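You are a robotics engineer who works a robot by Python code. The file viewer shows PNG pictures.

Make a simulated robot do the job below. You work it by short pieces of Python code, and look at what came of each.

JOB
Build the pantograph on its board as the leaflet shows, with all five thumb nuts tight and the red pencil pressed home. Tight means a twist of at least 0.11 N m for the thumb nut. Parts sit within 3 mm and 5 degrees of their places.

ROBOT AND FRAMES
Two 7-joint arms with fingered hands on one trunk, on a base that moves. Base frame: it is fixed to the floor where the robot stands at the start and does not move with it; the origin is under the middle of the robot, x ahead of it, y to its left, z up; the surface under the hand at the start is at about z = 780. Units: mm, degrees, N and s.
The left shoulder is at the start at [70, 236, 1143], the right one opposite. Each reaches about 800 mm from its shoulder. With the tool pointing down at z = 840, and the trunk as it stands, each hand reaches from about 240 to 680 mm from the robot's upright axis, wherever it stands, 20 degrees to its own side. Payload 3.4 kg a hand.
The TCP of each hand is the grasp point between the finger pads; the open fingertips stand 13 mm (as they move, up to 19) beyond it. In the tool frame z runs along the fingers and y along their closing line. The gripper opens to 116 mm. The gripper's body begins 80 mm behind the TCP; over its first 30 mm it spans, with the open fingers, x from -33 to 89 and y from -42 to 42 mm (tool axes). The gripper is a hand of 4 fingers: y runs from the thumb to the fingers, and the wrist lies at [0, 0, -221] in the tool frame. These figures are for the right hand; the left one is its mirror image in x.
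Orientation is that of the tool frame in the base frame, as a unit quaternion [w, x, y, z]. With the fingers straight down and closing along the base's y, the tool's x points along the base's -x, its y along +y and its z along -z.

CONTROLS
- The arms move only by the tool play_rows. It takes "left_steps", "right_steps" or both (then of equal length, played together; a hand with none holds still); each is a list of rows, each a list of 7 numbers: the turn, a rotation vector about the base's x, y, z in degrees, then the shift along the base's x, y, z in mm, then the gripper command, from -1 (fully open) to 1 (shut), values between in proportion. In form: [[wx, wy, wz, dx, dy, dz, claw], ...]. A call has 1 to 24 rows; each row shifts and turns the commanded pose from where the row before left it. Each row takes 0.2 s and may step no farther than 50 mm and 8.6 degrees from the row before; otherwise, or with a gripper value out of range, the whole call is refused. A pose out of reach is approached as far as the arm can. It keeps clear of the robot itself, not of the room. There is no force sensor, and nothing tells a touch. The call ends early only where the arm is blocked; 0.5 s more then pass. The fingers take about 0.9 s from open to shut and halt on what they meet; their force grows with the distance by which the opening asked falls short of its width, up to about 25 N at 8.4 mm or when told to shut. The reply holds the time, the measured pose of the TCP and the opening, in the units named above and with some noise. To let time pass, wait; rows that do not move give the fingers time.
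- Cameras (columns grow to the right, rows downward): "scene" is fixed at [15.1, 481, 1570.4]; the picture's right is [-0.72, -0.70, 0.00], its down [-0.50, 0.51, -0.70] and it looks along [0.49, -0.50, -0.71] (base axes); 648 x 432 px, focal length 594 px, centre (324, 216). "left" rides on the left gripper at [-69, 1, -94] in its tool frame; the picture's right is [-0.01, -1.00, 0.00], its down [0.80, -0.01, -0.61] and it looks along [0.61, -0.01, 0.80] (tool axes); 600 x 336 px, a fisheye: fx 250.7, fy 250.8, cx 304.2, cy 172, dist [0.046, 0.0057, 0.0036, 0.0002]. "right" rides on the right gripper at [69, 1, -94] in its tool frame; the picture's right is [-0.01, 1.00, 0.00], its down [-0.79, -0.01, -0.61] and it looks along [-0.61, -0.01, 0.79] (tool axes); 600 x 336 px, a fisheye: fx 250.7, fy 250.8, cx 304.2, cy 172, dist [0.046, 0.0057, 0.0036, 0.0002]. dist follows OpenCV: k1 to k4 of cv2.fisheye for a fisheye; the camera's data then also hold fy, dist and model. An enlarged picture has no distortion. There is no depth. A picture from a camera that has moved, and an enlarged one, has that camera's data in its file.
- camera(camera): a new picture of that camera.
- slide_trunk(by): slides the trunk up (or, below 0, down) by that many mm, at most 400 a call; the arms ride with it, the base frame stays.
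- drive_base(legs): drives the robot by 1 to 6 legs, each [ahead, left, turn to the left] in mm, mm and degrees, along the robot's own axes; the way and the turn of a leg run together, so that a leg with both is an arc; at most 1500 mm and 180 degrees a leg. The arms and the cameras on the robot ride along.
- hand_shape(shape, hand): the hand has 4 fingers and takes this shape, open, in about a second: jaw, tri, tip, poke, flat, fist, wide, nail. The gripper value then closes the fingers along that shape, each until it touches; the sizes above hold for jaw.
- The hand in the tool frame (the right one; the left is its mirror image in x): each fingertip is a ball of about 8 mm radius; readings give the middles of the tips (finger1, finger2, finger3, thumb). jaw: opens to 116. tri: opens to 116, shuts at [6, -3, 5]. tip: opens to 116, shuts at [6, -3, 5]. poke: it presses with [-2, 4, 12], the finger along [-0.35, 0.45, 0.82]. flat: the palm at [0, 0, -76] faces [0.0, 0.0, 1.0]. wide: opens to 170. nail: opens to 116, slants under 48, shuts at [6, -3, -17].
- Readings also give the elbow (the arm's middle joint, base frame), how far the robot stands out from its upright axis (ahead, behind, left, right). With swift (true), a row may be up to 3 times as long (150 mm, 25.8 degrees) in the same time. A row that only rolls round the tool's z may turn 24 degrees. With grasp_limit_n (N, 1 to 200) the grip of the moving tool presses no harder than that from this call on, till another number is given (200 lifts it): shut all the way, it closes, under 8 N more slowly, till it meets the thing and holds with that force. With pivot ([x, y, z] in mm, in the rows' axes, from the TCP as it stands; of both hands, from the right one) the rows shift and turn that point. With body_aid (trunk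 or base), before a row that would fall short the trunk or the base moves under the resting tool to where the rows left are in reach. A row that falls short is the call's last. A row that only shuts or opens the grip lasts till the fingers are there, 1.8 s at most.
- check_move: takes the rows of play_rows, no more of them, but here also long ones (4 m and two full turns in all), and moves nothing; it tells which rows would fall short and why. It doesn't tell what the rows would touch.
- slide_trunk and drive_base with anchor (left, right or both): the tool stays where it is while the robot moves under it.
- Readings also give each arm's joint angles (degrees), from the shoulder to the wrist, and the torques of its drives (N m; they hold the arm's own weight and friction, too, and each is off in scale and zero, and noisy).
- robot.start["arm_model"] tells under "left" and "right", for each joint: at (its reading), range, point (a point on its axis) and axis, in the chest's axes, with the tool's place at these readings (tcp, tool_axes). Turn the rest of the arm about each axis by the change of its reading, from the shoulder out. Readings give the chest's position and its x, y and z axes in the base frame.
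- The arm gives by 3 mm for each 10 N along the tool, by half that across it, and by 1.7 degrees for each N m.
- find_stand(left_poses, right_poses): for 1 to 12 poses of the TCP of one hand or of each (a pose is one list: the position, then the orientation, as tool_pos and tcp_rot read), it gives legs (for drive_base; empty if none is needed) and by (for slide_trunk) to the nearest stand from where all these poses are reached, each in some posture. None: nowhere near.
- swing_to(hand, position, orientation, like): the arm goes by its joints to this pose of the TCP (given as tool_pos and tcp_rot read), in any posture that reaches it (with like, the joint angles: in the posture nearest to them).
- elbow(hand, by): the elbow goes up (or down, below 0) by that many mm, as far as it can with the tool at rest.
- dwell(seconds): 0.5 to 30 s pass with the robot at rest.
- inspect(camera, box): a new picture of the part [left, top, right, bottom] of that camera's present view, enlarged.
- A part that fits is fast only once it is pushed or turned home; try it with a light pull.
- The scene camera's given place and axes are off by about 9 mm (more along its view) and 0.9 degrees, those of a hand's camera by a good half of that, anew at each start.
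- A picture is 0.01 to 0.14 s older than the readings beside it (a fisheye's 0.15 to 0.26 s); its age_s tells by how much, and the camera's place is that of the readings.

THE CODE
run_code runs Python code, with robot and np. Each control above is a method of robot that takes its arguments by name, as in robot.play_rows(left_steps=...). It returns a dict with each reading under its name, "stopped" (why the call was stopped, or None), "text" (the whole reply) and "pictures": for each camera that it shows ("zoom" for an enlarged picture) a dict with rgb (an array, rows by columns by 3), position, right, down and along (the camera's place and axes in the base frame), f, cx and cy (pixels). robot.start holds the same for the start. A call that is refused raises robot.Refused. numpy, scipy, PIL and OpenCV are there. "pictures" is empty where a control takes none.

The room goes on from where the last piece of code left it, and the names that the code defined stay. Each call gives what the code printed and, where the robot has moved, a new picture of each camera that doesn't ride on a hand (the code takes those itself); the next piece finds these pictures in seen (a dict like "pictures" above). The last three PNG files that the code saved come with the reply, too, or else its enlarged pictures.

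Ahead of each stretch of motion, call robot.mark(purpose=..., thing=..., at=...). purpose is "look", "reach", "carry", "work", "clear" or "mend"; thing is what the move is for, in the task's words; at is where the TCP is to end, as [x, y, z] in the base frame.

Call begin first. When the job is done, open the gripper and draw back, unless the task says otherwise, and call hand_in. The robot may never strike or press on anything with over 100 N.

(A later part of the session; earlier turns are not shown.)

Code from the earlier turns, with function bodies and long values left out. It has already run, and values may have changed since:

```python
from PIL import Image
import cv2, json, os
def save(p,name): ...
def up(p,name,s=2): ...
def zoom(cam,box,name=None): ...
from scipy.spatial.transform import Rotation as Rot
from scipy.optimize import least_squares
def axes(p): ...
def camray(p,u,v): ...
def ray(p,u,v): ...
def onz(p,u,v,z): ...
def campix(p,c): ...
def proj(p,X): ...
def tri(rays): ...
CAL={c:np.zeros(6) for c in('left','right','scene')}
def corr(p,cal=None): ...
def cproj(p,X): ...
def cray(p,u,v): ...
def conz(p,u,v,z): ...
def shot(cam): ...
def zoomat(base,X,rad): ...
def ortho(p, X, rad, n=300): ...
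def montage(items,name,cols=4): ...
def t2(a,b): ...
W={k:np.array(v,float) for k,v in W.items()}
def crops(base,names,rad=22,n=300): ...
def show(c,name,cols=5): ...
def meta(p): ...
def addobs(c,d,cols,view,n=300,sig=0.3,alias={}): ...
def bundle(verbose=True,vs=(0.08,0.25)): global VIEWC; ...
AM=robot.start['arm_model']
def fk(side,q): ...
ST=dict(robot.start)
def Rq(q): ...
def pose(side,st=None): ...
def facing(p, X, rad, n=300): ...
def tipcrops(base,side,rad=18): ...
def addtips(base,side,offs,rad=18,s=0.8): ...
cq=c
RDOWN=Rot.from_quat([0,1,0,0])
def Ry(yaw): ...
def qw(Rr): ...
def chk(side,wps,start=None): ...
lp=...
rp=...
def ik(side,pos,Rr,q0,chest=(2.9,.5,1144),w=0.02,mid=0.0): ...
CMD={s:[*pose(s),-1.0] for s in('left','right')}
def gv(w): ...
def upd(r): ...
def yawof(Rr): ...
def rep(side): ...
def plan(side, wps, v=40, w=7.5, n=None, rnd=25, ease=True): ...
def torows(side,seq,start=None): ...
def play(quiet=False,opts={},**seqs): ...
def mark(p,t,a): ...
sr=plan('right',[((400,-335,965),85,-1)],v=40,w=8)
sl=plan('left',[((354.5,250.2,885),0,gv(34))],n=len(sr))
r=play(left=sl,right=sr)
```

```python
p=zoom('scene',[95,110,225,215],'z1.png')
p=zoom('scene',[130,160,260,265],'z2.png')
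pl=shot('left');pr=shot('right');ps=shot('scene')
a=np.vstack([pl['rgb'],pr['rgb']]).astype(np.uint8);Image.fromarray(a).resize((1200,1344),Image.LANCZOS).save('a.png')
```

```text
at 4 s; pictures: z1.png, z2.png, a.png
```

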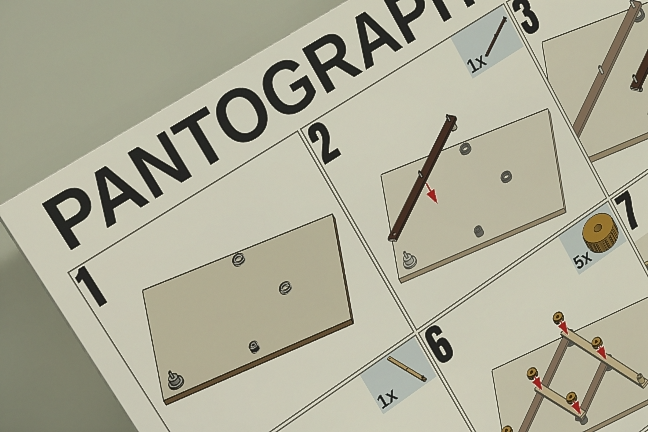

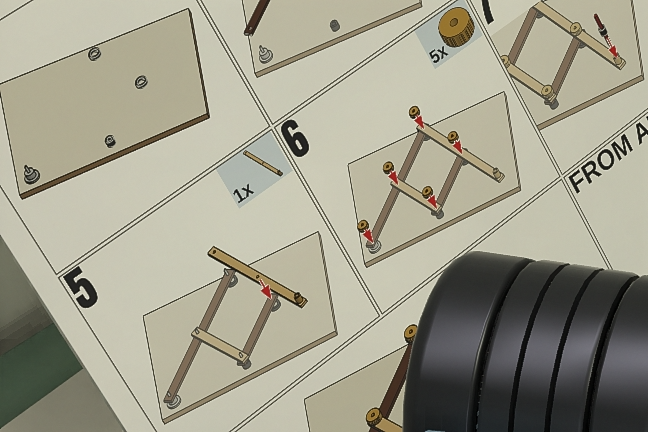

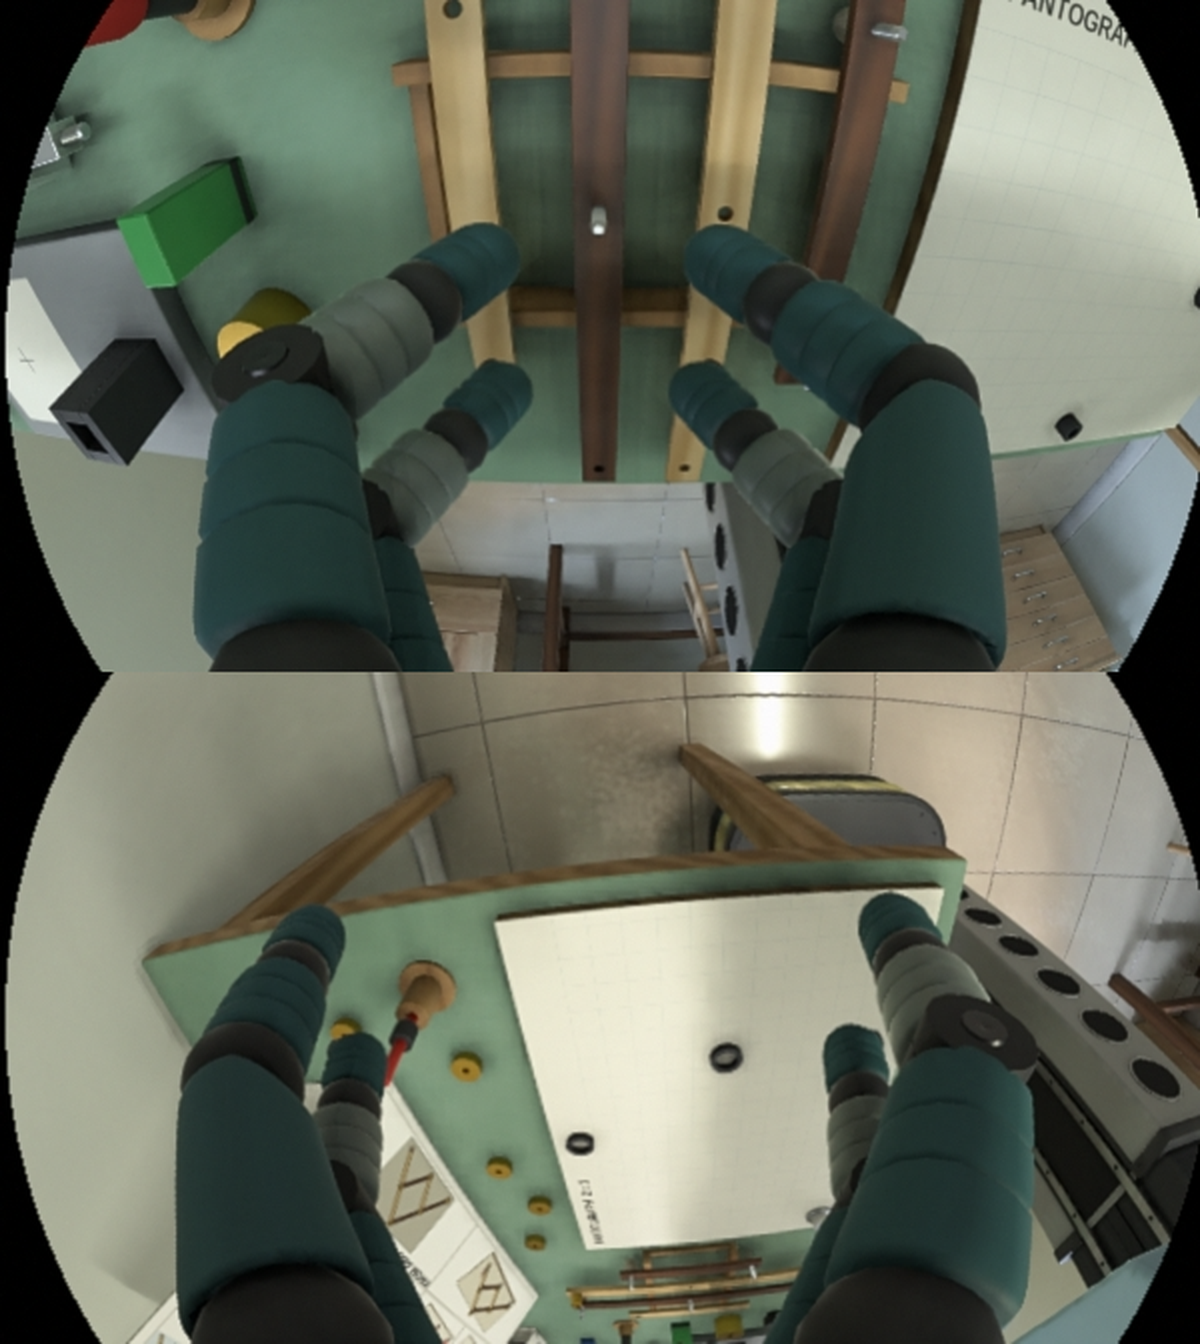

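```python
def crops(base,names,rad=15,n=240,pts=None):
    out={}
    H,Wd=base['rgb'].shape[:2]
    for k in names:
        X=np.array((pts or W)[k],float);uv=cproj(base,X)
        if not(-25<uv[0]<Wd+25 and -25<uv[1]<H+25): continue
        z=zoomat(base,X,rad);z['_oA']=corr(z);out[k]=(z,X.copy(),rad,ortho(z,X,rad,n))
    return out
def show(c,name,cols=6,cross=True):
    it=[]
    for k,v in c.items():
        a=v[3].copy();n=a.shape[0];h=n//2
        if cross:
            for s in(-1,1):
                cv2.line(a,(h+s*(h-14),h),(h+s*h,h),(0,255,255),1);cv2.line(a,(h,h+s*(h-14)),(h,h+s*h),(0,255,255),1)
        it.append((a,k))
    montage(it,name,cols)
cl=crops(pl,['ldH','ldM','llH','llM','slF','sdF','ringT','ringB']);show(cl,'a.png',4)
cr=crops(pr,['ringA','ringB','n1','n2','n3','n4','n5','cFR','cFL','P','sdF','sdN']);show(cr,'b.png',6)
cs=crops(ps,['P','Psh','sdN','ringT']);show(cs,'c.png',4)
t,Rr=pose('left')
for nm,(u,v) in dict(tip=(490,258),j2=(428,297),j1=(275,375)).items():
    o,d=cray(pl,u/2,v/2);o=Rr.inv().apply(o-t);d=Rr.inv().apply(d);print(nm,o+d*(-19-o[0])/d[0])
for nm,(u,v) in dict(r1a=(540,55),r1b=(540,76),r2a=(550,304),r2b=(550,326)).items(): print(nm,conz(pl,u/2,v/2,800))
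```

```text
tip [-19.    24.32   4.65]
j2 [-19.    33.32 -10.56]
j1 [-19.    54.   -33.45]
r1a [409.   270.25 800.  ]
r1b [402.03 270.45 800.  ]
r2a [312.82 270.64 800.  ]
r2b [301.86 271.22 800.  ]
at 4 s; pictures: a.png, b.png, c.png
```

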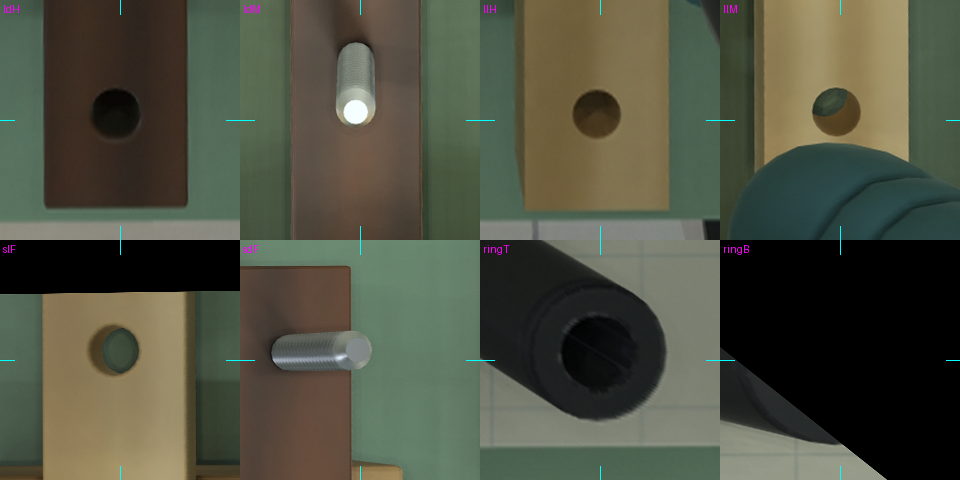

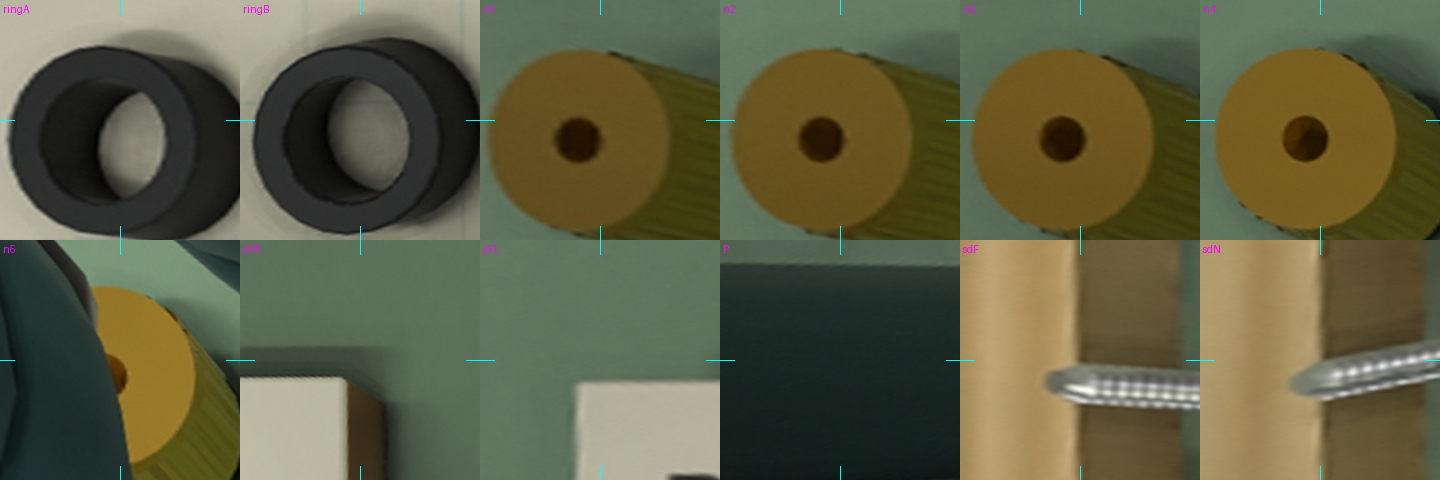

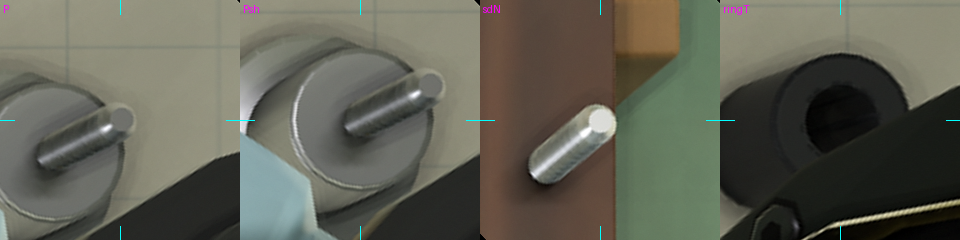

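```python
def ao(c,d,cols,view,sig=0.25): addobs(c,d,cols,view,n=next(iter(c.values()))[3].shape[0],sig=sig)
ao(cl,dict(ldH=(116,113.5),ldM=(355.5,112),llH=(596.5,114),llM=(836.5,111.5),slF=(113.5,350),sdF=(358,350),ringT=(599.5,352)),4,'L1')
ao(cr,dict(ringA=(103,141),ringB=(347,140),n1=(578.5,140),n2=(821.5,139.5),n3=(1063,139),n4=(1305.5,138.5),cFR=(346,377),cFL=(576,381),sdF=(1056,382),sdN=(1301,384)),6,'R1')
ao(cs,dict(P=(122.5,120),Psh=(362,120),sdN=(601.5,122),ringT=(842,121)),4,'S')
bundle()
```

```text
left [ 0.19  0.43  0.32  0.74 -1.87  6.63] +- [0.1  0.09 0.09 0.49 0.43 0.57]
right [ 0.78 -0.09  0.62  1.84  0.44  6.41] +- [0.07 0.09 0.09 0.44 0.38 0.56]
scene [ 0.2  -0.46  0.73 -5.88 -2.65 -0.72] +- [0.07 0.09 0.08 1.59 1.37 1.21]
rms 0.09451964409606706 worst [('S', 'ringT', 0.53), ('L0', 'Psh', 0.2), ('R0', 'P', 0.17), ('L0', 'sdF', 0.14), ('R1', 'ringA', 0.14), ('L0', 'P', 0.14)]
P [217.91  80.14 824.75] [0.52 0.49 0.65]
Psh [217.92  80.18 808.84] [0.52 0.49 0.66]
cFL [470.15 109.69 792.43] [0.46 0.44 0.61]
cFR [ 469.55 -280.48  792.43] [0.46 0.46 0.61]
cNL [190.11 110.07 792.42] [0.63 0.55 0.61]
ldA [495.55 249.96 822.82] [0.57 0.54 0.59]
ldH [215.26 250.38 806.91] [0.7  0.58 0.61]
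ldM [355.31 250.24 822.84] [0.58 0.52 0.59]
llH [215.19 205.39 806.93] [0.66 0.55 0.61]
llM [355.37 205.14 806.91] [0.54 0.49 0.61]
n1 [525.35  98.07 792.87] [0.46 0.45 0.6 ]
n2 [503.4   20.74 792.86] [0.41 0.41 0.6 ]
n3 [526.97 -44.07 792.85] [0.4  0.41 0.6 ]
n4 [ 519.66 -167.49  792.84] [0.41 0.42 0.6 ]
n5 [ 604.45 -208.34  792.86] [0.51 0.54 0.61]
pen [ 528.4  -235.57  874.93] [0.78 0.74 1.06]
ringA [447.44 -81.08 798.68] [0.39 0.38 0.6 ]
ringB [ 332.58 -161.36  798.67] [0.43 0.41 0.6 ]
ringT [217.94 -80.64 804.68] [0.49 0.49 0.74]
sdF [425.36 159.95 822.85] [0.47 0.44 0.58]
sdN [285.15 160.05 822.82] [0.53 0.49 0.59]
slF [425.57 295.2  806.92] [0.6  0.58 0.61]
slN [285.39 295.34 806.92] [0.68 0.62 0.61]
sock [495.44 204.88 823.12] [0.53 0.51 0.67]
at 4 s; pictures: none, as the robot has not moved
```

```python
def bias(side): return pose(side)[0]-CMD[side][0]
mark('reach','long dark bar',(355.3,250.2,809))
b=bias('left');tgt=np.array([355.3,250.2,809.0])
s=plan('left',[(tgt-b+[0,0,35],0,gv(28)),(tgt-b,0,gv(28))],v=22)
r=play(left=s)
pl=shot('left');up(pl,'a.png')
```

```text
t=5.5 left pos [355.1 250.3 808.3] yaw 0.11 err [ 1.8 -1.4 -1. ] rot err [0.   0.23 0.11] w 27.0 q [60.0, 71.6, -81.3, 128.2, -109.7, 80.3, -32.5]
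at 5 s; pictures: scene, a.png
```

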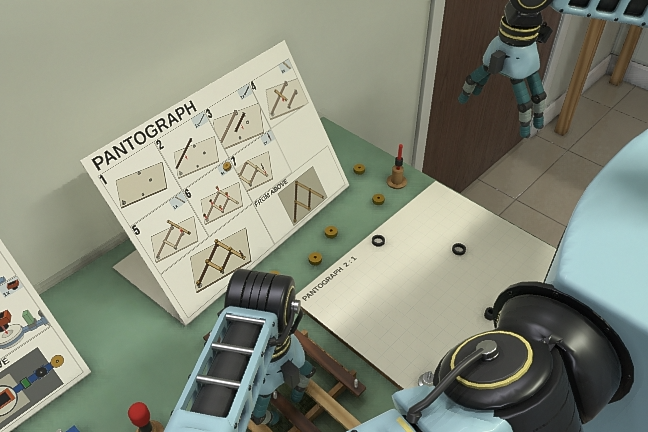

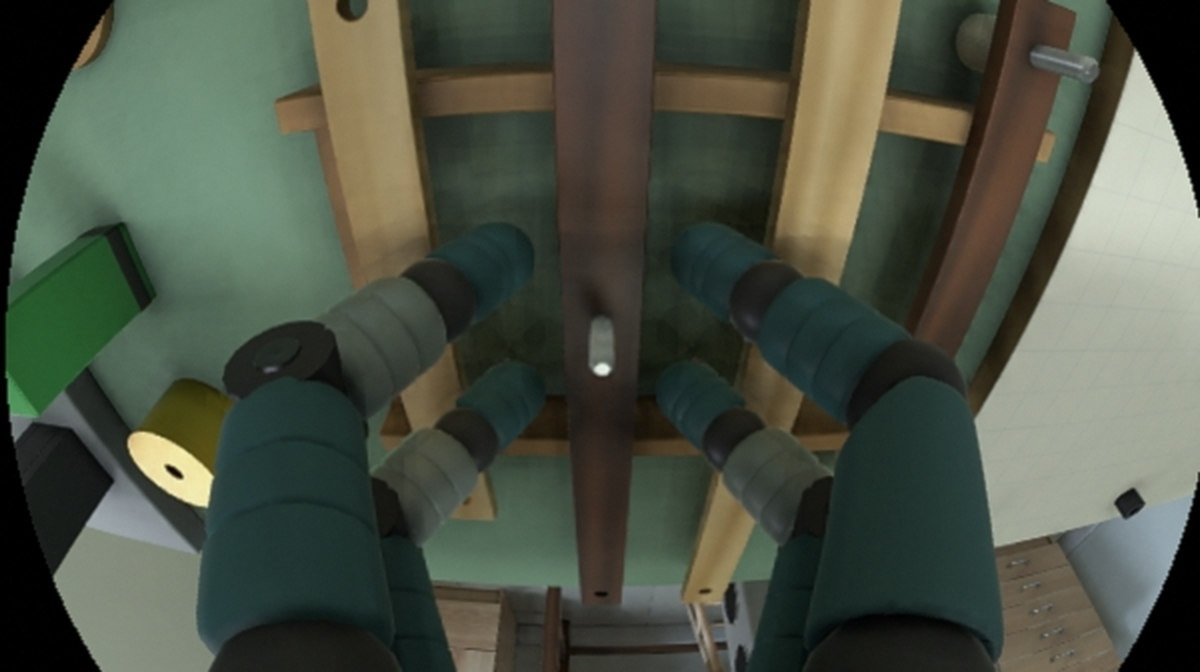

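```python
cl=crops(pl,['ldH','ldM','llH','slF','sdF','ringT']);show(cl,'a.png',6)
def grip(side,g,lim=None,n=1):
    o={} if lim is None else dict(grasp_limit_n=lim)
    c=CMD[side];return play(opts=o,**{side:[[c[0],c[1],g]]*n})
r=grip('left',1.0,14)
pl2=shot('left');up(pl2,'b.png');print(ST['left_fingertips'])
c2=crops(pl2,['ldH','ldM']);show(c2,'c.png',2)
```

```text
t=6.6 left pos [354.9 250.4 808.2] yaw 0.11 err [ 1.6 -1.3 -1.1] rot err [0.   0.11 0.11] w 13.1 q [59.9, 71.7, -81.3, 128.2, -109.8, 80.3, -32.5]
[[-18.8, 14.9, 5.1], [18.6, 14.0, 3.5], [19.1, -13.6, 4.4], [-19.3, -13.3, 4.5]]
at 7 s; pictures: scene, a.png, b.png, c.png
```

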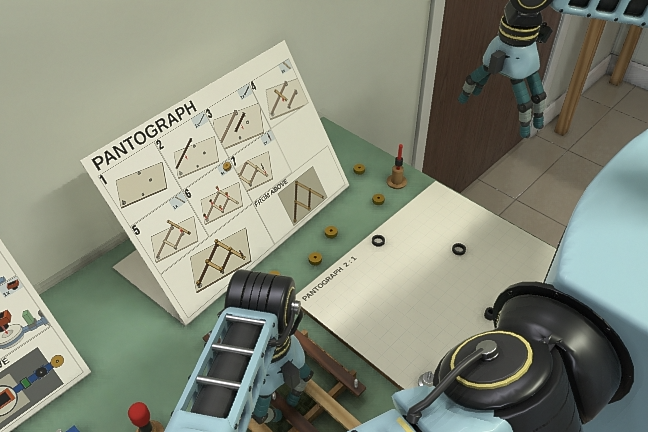

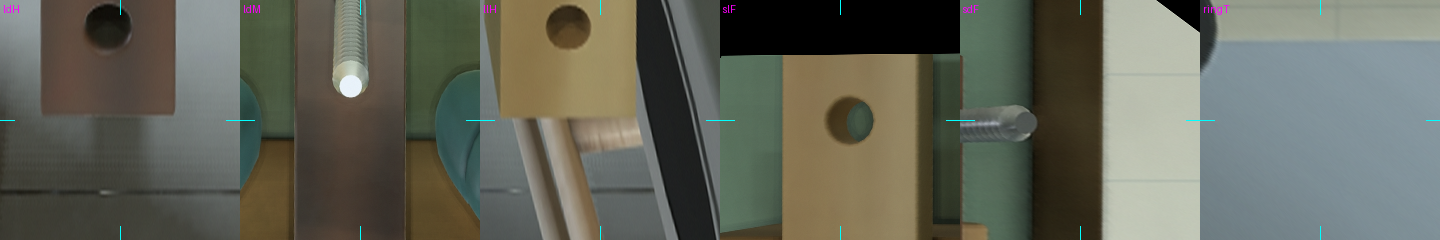

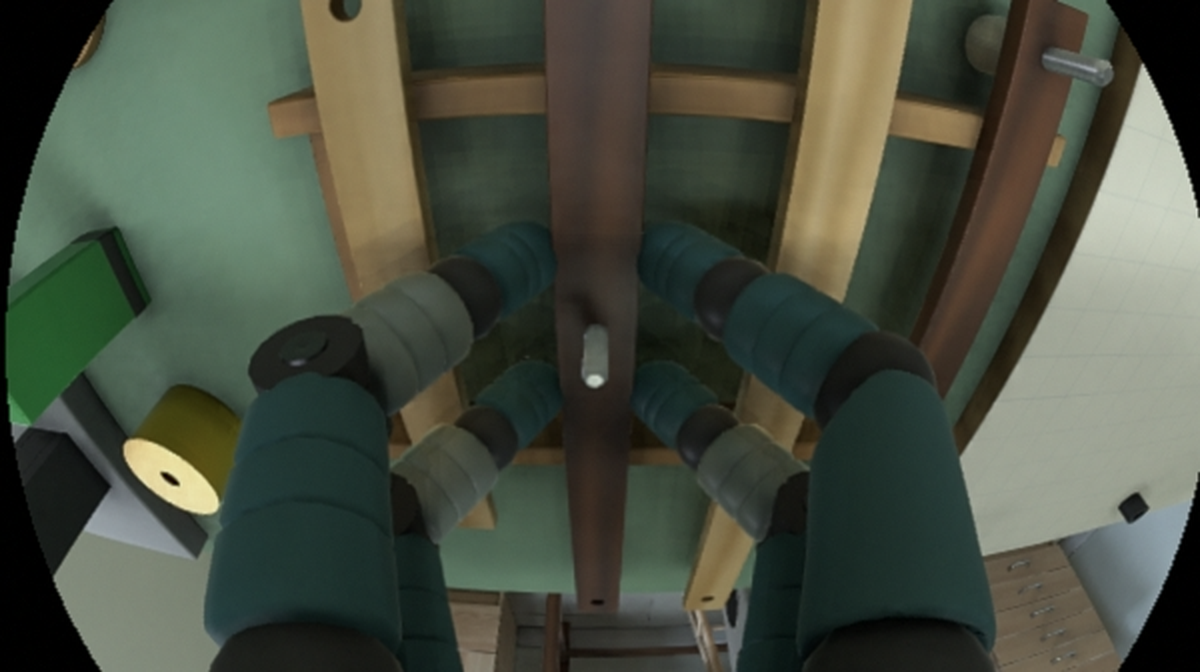

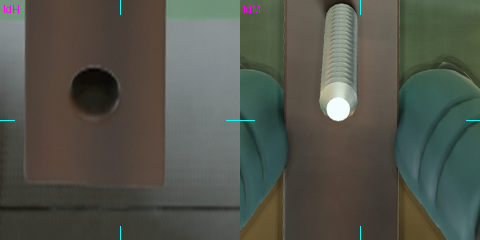

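```python
print(pl['position'],pl2['position'],pl2['age_s'])
pl=shot('left');print(pl['position'],pl['along'].round(4).tolist(),pl['right'].round(4).tolist())
cl=crops(pl,['ldH','ldM','llH','slF','sdF','ringT']);show(cl,'a.png',6)
pr=shot('right');print(pr['position'])
cr=crops(pr,['ringA','ringB','n1','n2','n3','n4','n5','cFR','cFL','P','sdF','sdN']);show(cr,'b.png',6)
```

```text
[423.3 252.1 901.6] [423.1 252.3 901.5] 0.225
[423.1 252.3 901.5] [-0.6079, -0.0044, -0.794] [0.0079, -1.0, -0.0006]
[ 391.4 -403.  1059.9]
at 7 s; pictures: a.png, b.png
```

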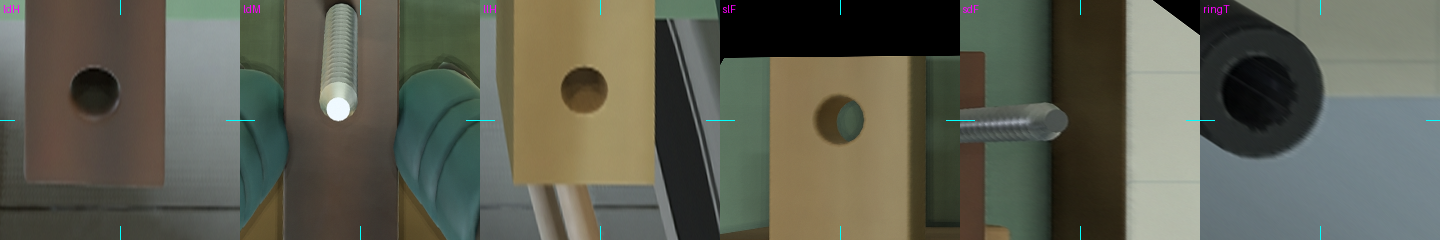

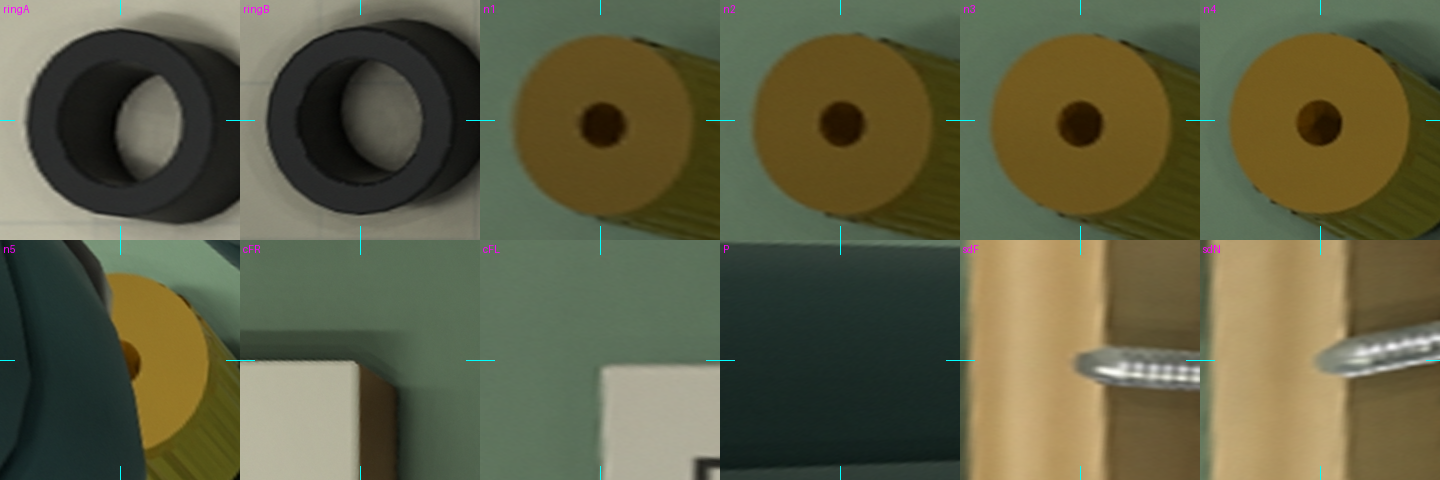

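```python
ao(cl,dict(llH=(584,90),slF=(839,119.5),sdF=(1056,121),ringT=(1258,91)),6,'L2',sig=0.15)
ao(cr,dict(ringA=(120,123),ringB=(360,121),n1=(603,125),n2=(842,124),n3=(1080.5,123.5),n4=(1319,123),cFR=(359,361),cFL=(600,365)),6,'R1b')
bundle(['P','ringA','ringB','ringT','ldH','ldM','ldA','llH','llM','slF','sdF','n1','cFL'],vs=(0.15,1.0))
for k,v in VIEWC.items():print(k,v)
```

```text
left [ 0.19  0.47  0.24  0.28 -1.86  6.76] +- [0.11 0.12 0.12 0.55 0.45 0.66]
right [ 0.75 -0.07  0.56  1.77  0.5   6.65] +- [0.1  0.12 0.12 0.54 0.43 0.67]
scene [ 0.21 -0.52  0.69 -5.32 -1.9  -1.53] +- [0.08 0.1  0.09 1.81 1.46 1.72]
rms 0.0815751998756652 worst [('S', 'ringT', 0.52), ('L0', 'Psh', 0.19), ('R0', 'P', 0.16), ('L0', 'P', 0.14), ('L0', 'ringA', 0.12), ('R1', 'sdN', 0.12)]
P [217.62  80.45 824.08] [0.73 0.68 0.81]
ringA [447.59 -80.65 797.98] [0.59 0.57 0.77]
ringB [ 332.72 -161.13  797.96] [0.65 0.62 0.77]
ringT [217.82 -80.44 803.92] [0.71 0.69 0.91]
ldH [214.77 250.85 806.17] [0.92 0.81 0.78]
ldM [354.94 250.87 822.13] [0.79 0.75 0.76]
ldA [495.39 250.77 822.11] [0.77 0.8  0.76]
llH [214.75 205.82 806.19] [0.87 0.75 0.78]
llM [355.05 205.72 806.18] [0.73 0.7  0.78]
slF [425.24 295.95 806.18] [0.81 0.82 0.79]
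sdF [425.19 160.59 822.13] [0.65 0.66 0.76]
n1 [525.41  98.75 792.13] [0.64 0.67 0.79]
cFL [470.09 110.33 791.72] [0.63 0.65 0.79]
L0 [ 0.04  0.03  0.03 -0.26 -0.4  -0.12]
L1 [-0.04 -0.01  0.04 -0.14  0.12  0.76]
L2 [ 0.    0.07 -0.01  0.62  0.87 -0.66]
R0 [ 0.06  0.04  0.01  0.57 -0.47 -0.11]
R1 [ 0.05 -0.02  0.05 -0.63 -0.15  0.08]
R1b [ 0.03 -0.06  0.04 -0.16 -0.27 -0.13]
at 7 s; pictures: none, as the robot has not moved
```

```python
def corr(p,cal=None):
    c=CAL[p['cam']]+p.get('vc',0) if cal is None else cal
    A=axes(p); return np.array(p['position'],float)+A@c[3:], A@Rot.from_rotvec(np.radians(c[:3])).as_matrix()
_zoomat=zoomat
def zoomat(base,X,rad):
    z=_zoomat(base,X,rad)
    if 'vc' in base: z['vc']=base['vc']
    return z
def cdir(c,k,uv):
    p,X,rad,im=c[k];n=im.shape[0];u=uv[0]%n;v=uv[1]%n
    G=np.array([X[0]-(v-n/2)*2*rad/n,X[1]-(u-n/2)*2*rad/n,X[2]]);o,A=p['_oA'];d=(G-o)@A;return d/np.linalg.norm(d)
def hit(p,d,z):
    o,A=corr(p);d=A@d;return o+d*(z-o[2])/d[2]
pl['vc']=VIEWC['L2']
H=hit(pl,cdir(cl,'ldH',(95,91)),W['ldH'][2]);M=hit(pl,cdir(cl,'ldM',(338,109)),W['ldM'][2])
print(H,M,np.linalg.norm((M-H)[:2]))
u=(M-H)*[1,1,0];u/=np.linalg.norm(u)
o,A=corr(pl)
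HELD={'H':(H-o)@A,'M':(M-o)@A,'A':(M+140*u-o)@A}
t,Rr=pose('left');HT={k:Rr.inv().apply(o+A@v-t) for k,v in HELD.items()};print(HT)
def toolfor(pairs,z):
    # tool pose (level) that puts tool-frame points over world points
    a=np.array([Ry(0).apply(p)[:2] for p,q in pairs]);b=np.array([q[:2] for p,q in pairs])
    da=a[-1]-a[0];db=b[-1]-b[0];yaw=np.degrees(np.arctan2(db[1],db[0])-np.arctan2(da[1],da[0]));yaw=(yaw+180)%360-180
    c=b.mean(0)-Ry(yaw).apply(np.mean([p for p,q in pairs],0))[:2];return np.r_[c,z],yaw
tg,yw=toolfor([(HT['H'],W['P']),(HT['A'],W['ringA'])],840);print(tg,yw)
def settle(t=0.5): upd(robot.dwell(seconds=t))
b=bias('left');c=CMD['left'][0]
sl=plan('left',[(c+[0,0,62],0,None),(np.r_[tg[:2]-b[:2],871],yw,None),(tg-b,yw,None)],v=32,w=6,rnd=22)
sr=plan('right',[(CMD['right'][0],101,None)],n=6)
print(len(sl),np.array([s[0] for s in sl]))
print(robot.check_move(left_steps=torows('left',sl),right_steps=torows('right',sr+[sr[-1]]*(len(sl)-len(sr))))['text'])
```

```text
[214.65 252.82 806.17] [354.84 252.66 822.13] 140.19013710266216
{'H': array([140.24,   2.7 ,   2.31]), 'M': array([  0.09,   2.26, -13.93]), 'A': array([-139.91,    1.81,  -14.21])}
[331.45  -2.05 840.  ] -34.82979641202513
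13 [[353.3  251.7  824.32]
 [353.3  251.7  851.35]
 [352.34 241.33 870.96]
 [349.59 211.74 871.25]
 [346.81 181.83 871.22]
 [344.03 151.93 871.18]
 [341.26 122.02 871.15]
 [338.48  92.11 871.11]
 [335.7   62.2  871.07]
 [332.92  32.29 871.04]
 [330.32   4.24 869.14]
 [329.85  -0.75 851.61]
 [329.85  -0.75 841.1 ]]
every row is in reach
left fingertips at the last pose, as now bent (base frame): [[353.0, 0.0, 836.0], [322.0, 22.0, 837.0], [306.0, -1.0, 837.0], [337.0, -23.0, 837.0]]
right fingertips at the last pose, as now bent (base frame): [[337.0, -365.0, 961.0], [329.0, -328.0, 961.0], [459.0, -303.0, 961.0], [466.0, -340.0, 961.0]]
at 7 s; pictures: scene
```

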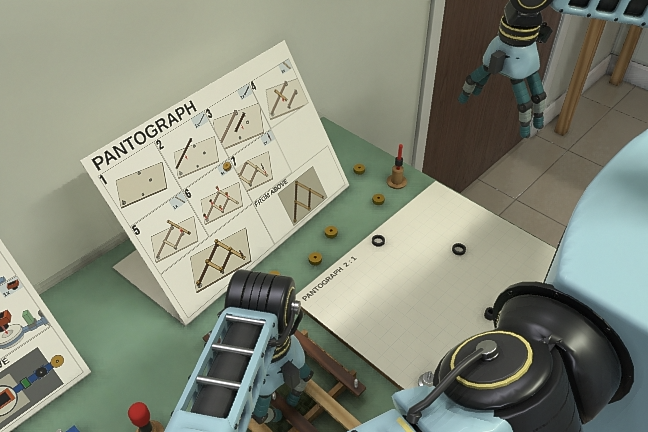

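```python
mark('carry','long dark bar',tg)
r=play(left=sl,right=sr);settle();rep('left');rep('right')
pl=shot('left');pr=shot('right');ps=shot('scene')
def both(name='a.png'):
    a=np.vstack([pl['rgb'],pr['rgb']]).astype(np.uint8);Image.fromarray(a).resize((1200,1344),Image.LANCZOS).save(name)
both()
```

```text
t=10.0 left pos [329.9  -1.8 842.2] yaw -34.91 err [ 0.05 -1.05  1.1 ] rot err [ 0.1   0.33 -0.08] w 13.8 q [68.8, 20.1, -86.8, 114.7, -109.7, 94.4, -31.6]
t=10.0 right pos [ 399.4 -335.5  966.1] yaw 100.87 err [-0.6 -0.5  1.1] rot err [-0.02  0.16 -0.13] w 116.0 q [84.4, 80.1, -76.0, 119.0, 93.3, -98.0, -151.9]
t=10.5 left pos [329.9  -1.8 842.3] yaw -34.91 err [ 0.05 -1.05  1.2 ] rot err [ 0.1   0.33 -0.08] w 14.3 q [68.8, 20.1, -86.8, 114.8, -109.7, 94.4, -31.6]
t=10.5 right pos [ 399.4 -335.5  966.1] yaw 100.87 err [-0.6 -0.5  1.1] rot err [-0.02  0.16 -0.13] w 116.0 q [84.4, 80.1, -76.0, 119.0, 93.3, -98.0, -151.9]
at 10 s; pictures: scene, a.png
```

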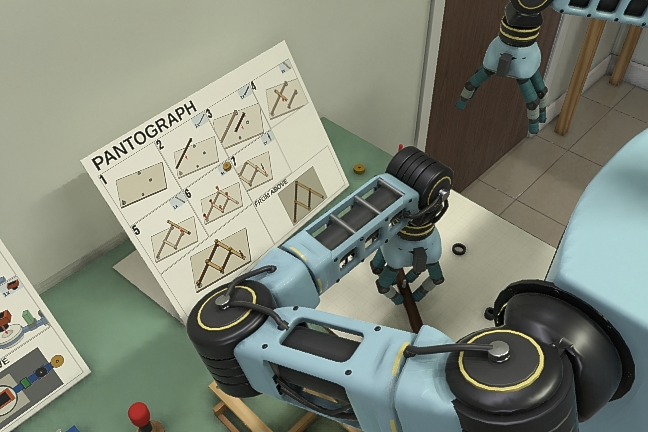

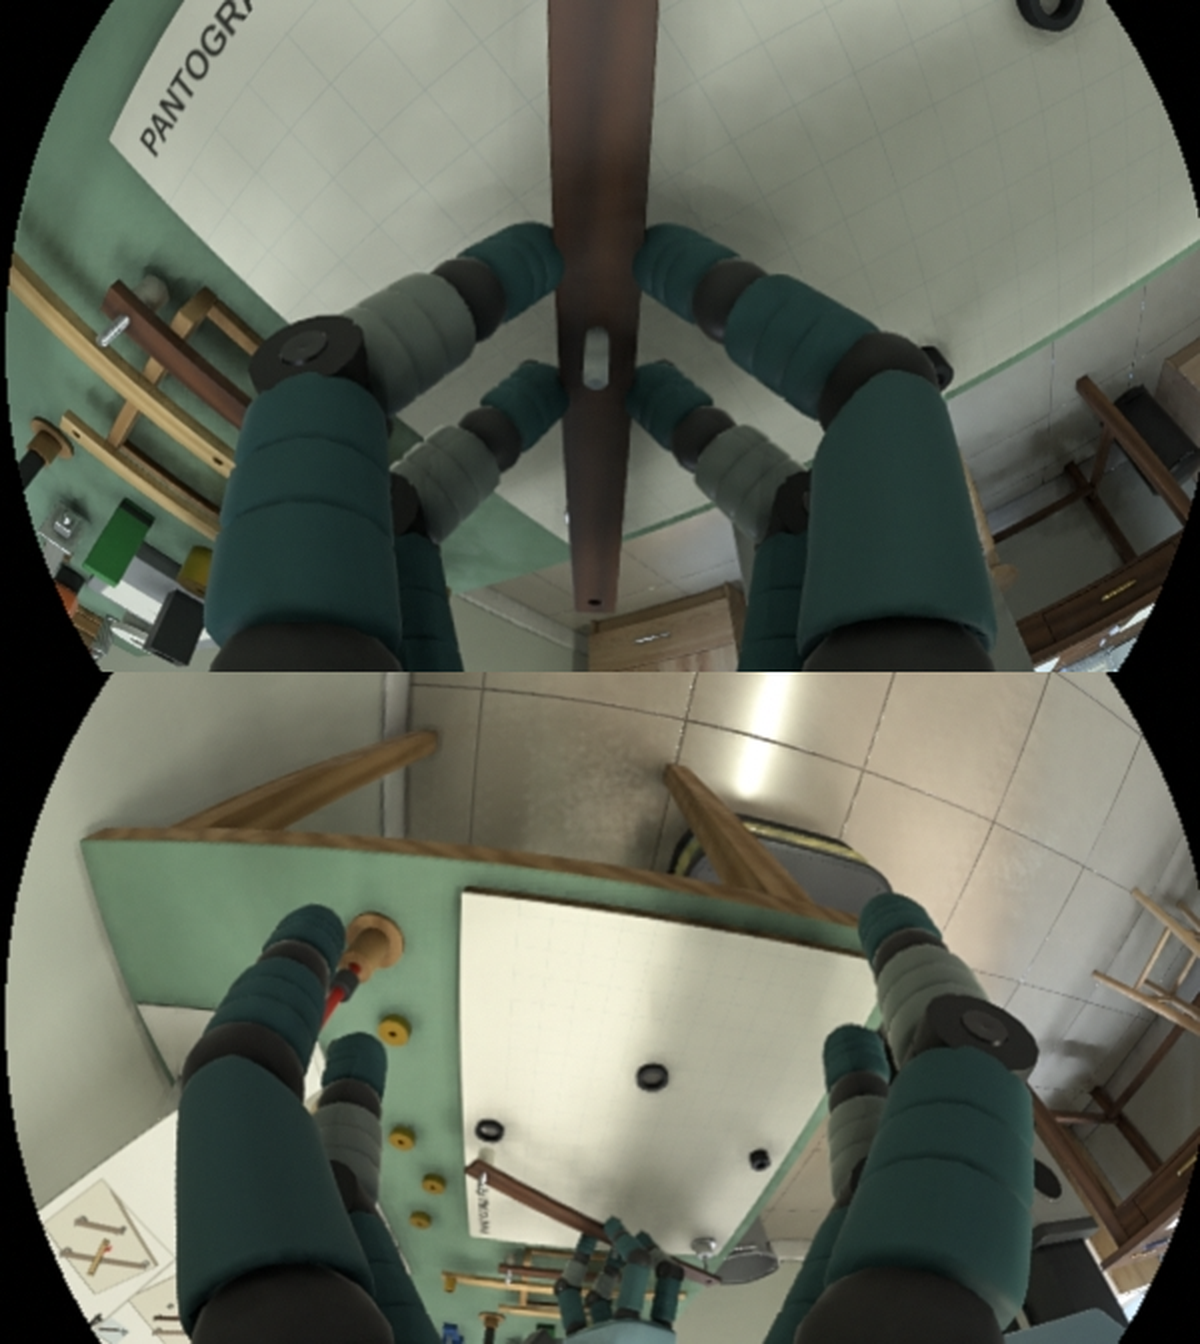

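```python
o,A=corr(pl);HW={'b'+k:o+A@v for k,v in HELD.items()};print(HW)
pts=dict(W);pts.update(HW)
cl=crops(pl,['bH','bM','cFL','ringB','sdF','slF','llM','Psh'],pts=pts);show(cl,'a.png',4)
cr=crops(pr,['bH','bA','P','Psh','ringA','ringB','ringT','n1','n2','n3','n4','cFR'],pts=pts);show(cr,'b.png',6)
a=np.hstack([zoom('left',[240,0,360,120])['rgb'],zoomat(pr,W['P']+[0,0,5],25)['rgb'],zoomat(pr,W['ringA']+[0,0,20],30)['rgb']]);Image.fromarray(a.astype(np.uint8)).save('c.png')
```

```text
{'bH': array([216.13,  79.67, 840.61]), 'bM': array([331.03,  -0.74, 856.1 ]), 'bA': array([445.71, -81.03, 855.64])}
at 10 s; pictures: a.png, b.png, c.png
```

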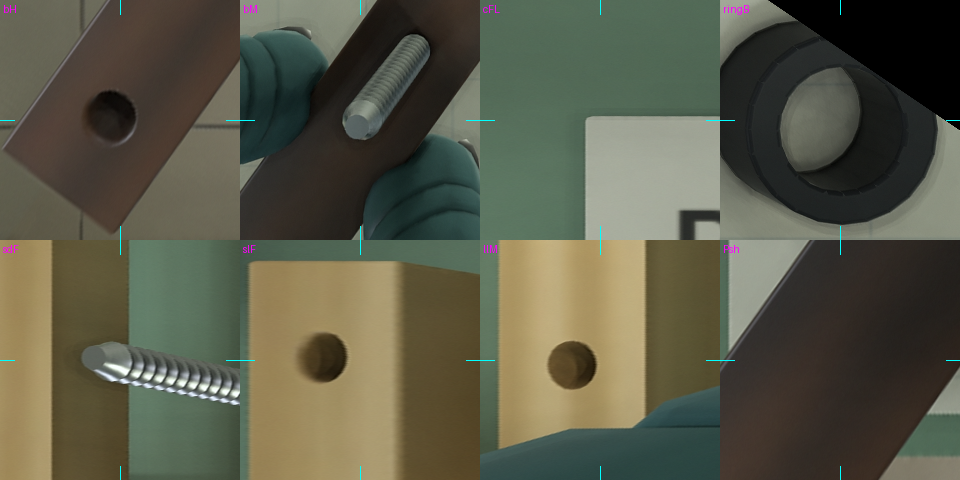

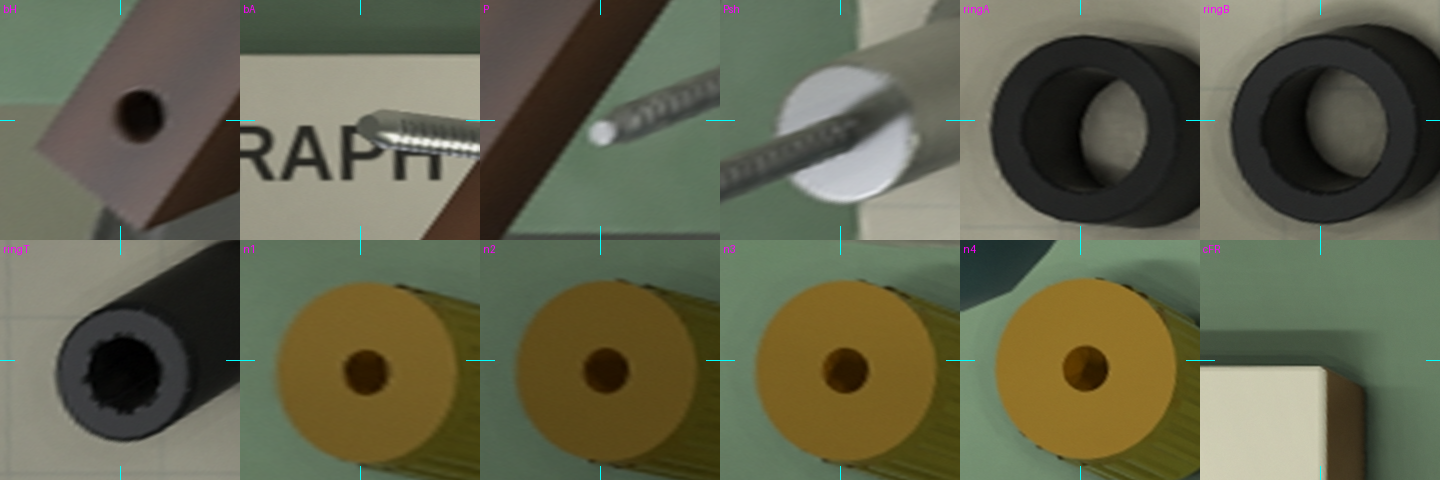

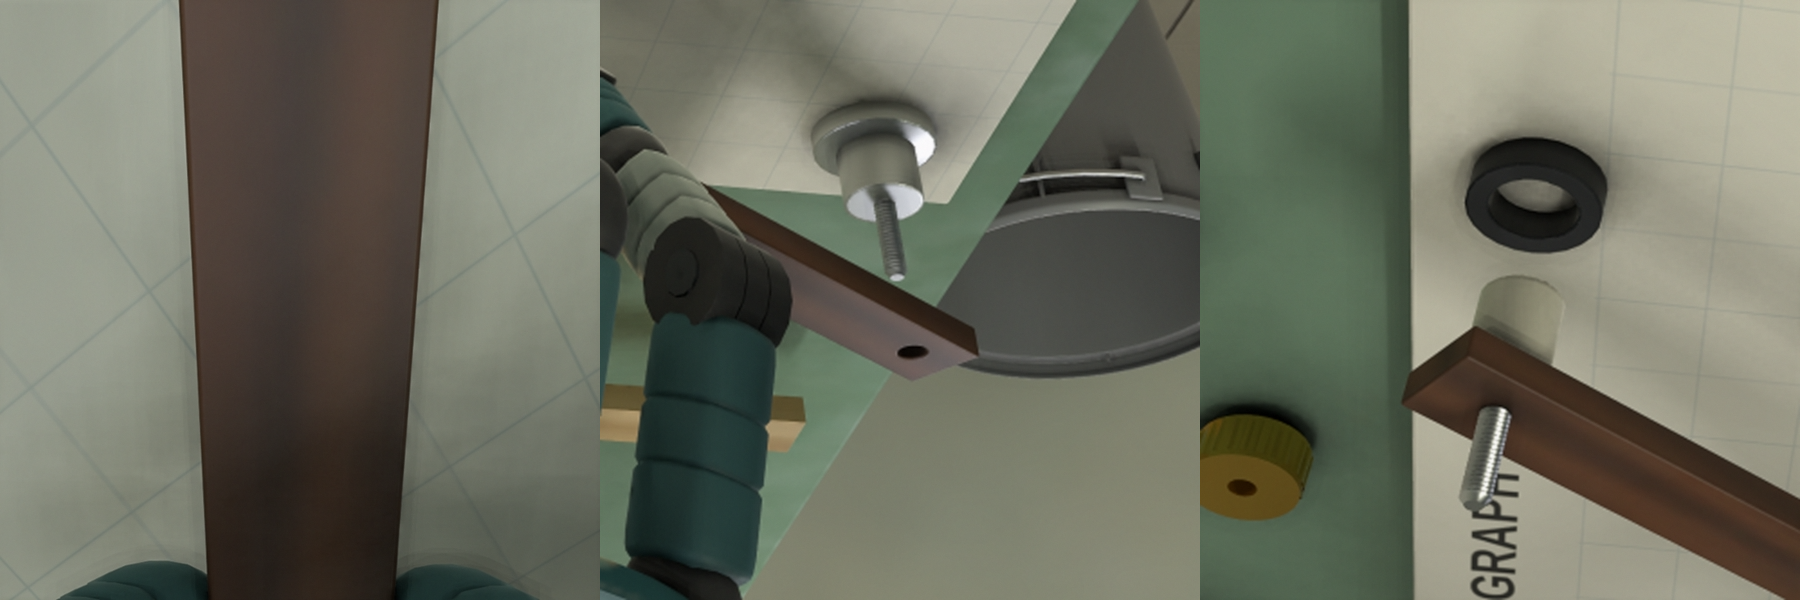

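```python
ao(cl,dict(cFL=(585,116),ringB=(843,130),sdF=(94,358),slF=(322,357),llM=(572,365)),4,'L3',sig=0.2)
ao(cr,dict(P=(602,133),Psh=(846,134),ringA=(1084,129),ringB=(1324,130),ringT=(125,375),n1=(366.5,372.5),n2=(606,370.5),n3=(845.5,370),n4=(1085.5,368),cFR=(1326,366)),6,'R2',sig=0.2)
bundle(['P','ringA','ringB','ringT','ldH','ldM','ldA','llH','llM','slF','sdF','n1','cFL'],vs=(0.15,0.8))
for k,v in VIEWC.items():print(k,v)
pl['vc']=VIEWC['L3'];pr['vc']=VIEWC['R2']
def rayof(p,d): o,A=corr(p);return o,A@d
def fitbody(model,obs,X0,yaw0,tilt=(2.,2.),zs=3.):
    # model: name->xyz in body frame; obs: (name,(o,d),sigma)
    def T(x): return Rot.from_euler('xyz',[x[3],x[4],x[5]],degrees=True),x[:3]
    def f(x):
        Rr,t=T(x);r=[]
        for k,(o,d),s in obs:
            e=Rr.apply(model[k])+t-o;r+=list((e-d*(e@d))/s)
        return np.r_[r,x[3]/tilt[0],x[4]/tilt[1],(x[2]-X0[2])/zs,(x[5]-yaw0)/5]
    s=least_squares(f,np.r_[X0,0,0,yaw0]);Rr,t=T(s.x)
    print('body',s.x,'res',np.linalg.norm(s.fun[:-4].reshape(-1,3),axis=1)*[o[2] for o in obs])
    return {k:Rr.apply(v)+t for k,v in model.items()},s.x
model=dict(H=(-140,0,0),Hb=(-140,0,-6),M=(0,0,16),A=(140,0,16),foot=(140,0,-22))
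obs=[('H',rayof(pl,cdir(cl,'bH',(110.5,117))),.15),('M',rayof(pl,cdir(cl,'bM',(358,126))),.15),('H',rayof(pr,cdir(cr,'bH',(139,116))),.2),('A',rayof(pr,cdir(cr,'bA',(369,127))),.2)]
Bp,x=fitbody(model,obs,[331,-1,840],-35,tilt=(1,2))
for k,v in Bp.items():print(k,v)
print('H-P',Bp['Hb']-W['P'],'foot-A',Bp['foot']-W['ringA'])
```

```text
left [ 0.19  0.49  0.27  0.25 -1.94  6.69] +- [0.1  0.1  0.1  0.5  0.42 0.6 ]
right [ 0.74 -0.11  0.59  1.85  0.49  6.53] +- [0.09 0.1  0.1  0.49 0.41 0.62]
scene [ 0.2  -0.48  0.7  -5.84 -2.29 -2.13] +- [0.07 0.09 0.08 1.66 1.38 1.47]
rms 0.08740970921923226 worst [('S', 'ringT', 0.6), ('L0', 'Psh', 0.21), ('R0', 'P', 0.2), ('R2', 'P', 0.15), ('L0', 'P', 0.14), ('R0', 'cFL', 0.13)]
P [217.57  80.51 824.36] [0.6  0.56 0.68]
ringA [447.48 -80.77 798.26] [0.47 0.47 0.64]
ringB [ 332.52 -161.2   798.26] [0.49 0.47 0.64]
ringT [217.55 -80.52 804.21] [0.56 0.54 0.69]
ldH [214.78 250.97 806.37] [0.79 0.69 0.67]
ldM [355.01 250.91 822.36] [0.68 0.65 0.64]
ldA [495.49 250.74 822.35] [0.68 0.7  0.64]
llH [214.72 205.93 806.38] [0.74 0.63 0.66]
llM [355.08 205.75 806.37] [0.62 0.61 0.66]
slF [425.33 295.94 806.37] [0.7  0.71 0.67]
sdF [425.22 160.6  822.37] [0.56 0.57 0.63]
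n1 [525.41  98.66 792.36] [0.55 0.58 0.66]
cFL [470.11 110.26 791.97] [0.54 0.56 0.66]
L0 [ 0.03  0.01  0.03 -0.25 -0.25 -0.32]
L1 [-0.05 -0.03  0.05 -0.18  0.23  0.6 ]
L2 [-0.01  0.05  0.    0.6   0.99 -0.78]
L3 [ 0.05  0.07 -0.02  0.03 -0.93  0.37]
R0 [ 0.07  0.06  0.    0.44 -0.36 -0.38]
R1 [ 0.06  0.    0.05 -0.42 -0.13 -0.15]
R1b [ 0.04 -0.02  0.04 -0.02 -0.26 -0.34]
R2 [-0.03 -0.1   0.01 -0.22  0.23  0.67]
body [331.63  -1.51 840.23   0.2   -0.11 -35.45] res [0.06 0.04 0.08 0.08]
H [217.58  79.69 839.96]
Hb [217.6   79.7  833.96]
M [331.57  -1.54 856.23]
A [445.61 -82.74 856.5 ]
foot [445.75 -82.68 818.5 ]
H-P [ 0.03 -0.81  9.6 ] foot-A [-1.73 -1.91 20.24]
at 10 s; pictures: none, as the robot has not moved
```

```python
def nudge(side,d=(0,0,0),dyaw=0,n=None,v=10,g=None,rv=None,opts={},quiet=False):
    c=CMD[side];R2=Rot.from_rotvec(np.radians([0,0,dyaw] if rv is None else rv))*c[1]
    return play(opts=opts,quiet=quiet,**{side:plan(side,[(c[0]+np.array(d,float),R2,g)],v=v,n=n)})
o,A=corr(pl);HELD={k:(v-o)@A for k,v in Bp.items()};VC_L=pl['vc'].copy()
mark('carry','long dark bar',(330.6,-0.3,816))
nudge('left',(0.7,1.5,-7.5),0.4,n=2);settle();rep('left')
def heldnow():
    global pl
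    pl=shot('left');pl['vc']=VC_L;o,A=corr(pl);return {k:o+A@v for k,v in HELD.items()}
Bp=heldnow();print('H-P',Bp['Hb']-W['P'],'foot-A',Bp['foot']-W['ringA'])
pr=shot('right');pr['vc']=VIEWC['R2']
pts=dict(W);pts.update({'b'+k:v for k,v in Bp.items()})
cl=crops(pl,['bH','bM','cFL','ringB','sdF','llM'],pts=pts);cr=crops(pr,['bH','bA','Psh','ringA'],pts=pts)
show({**{'l'+k:v for k,v in cl.items()},**cr},'a.png',6)
```

```text
t=11.4 left pos [330.7   0.  834.1] yaw -34.33 err [ 0.15 -0.75  0.5 ] rot err [-0.19  0.18  0.1 ] w 14.3 q [68.1, 20.7, -87.6, 114.6, -111.0, 93.2, -31.5]
t=11.9 left pos [330.8   0.  834.1] yaw -34.33 err [ 0.25 -0.75  0.5 ] rot err [-0.19  0.18  0.1 ] w 14.3 q [68.1, 20.7, -87.6, 114.7, -111.0, 93.2, -31.5]
H-P [ 0.72 -0.12 -1.11] foot-A [ 0.71  1.13 11.17]
at 12 s; pictures: scene, a.png
```

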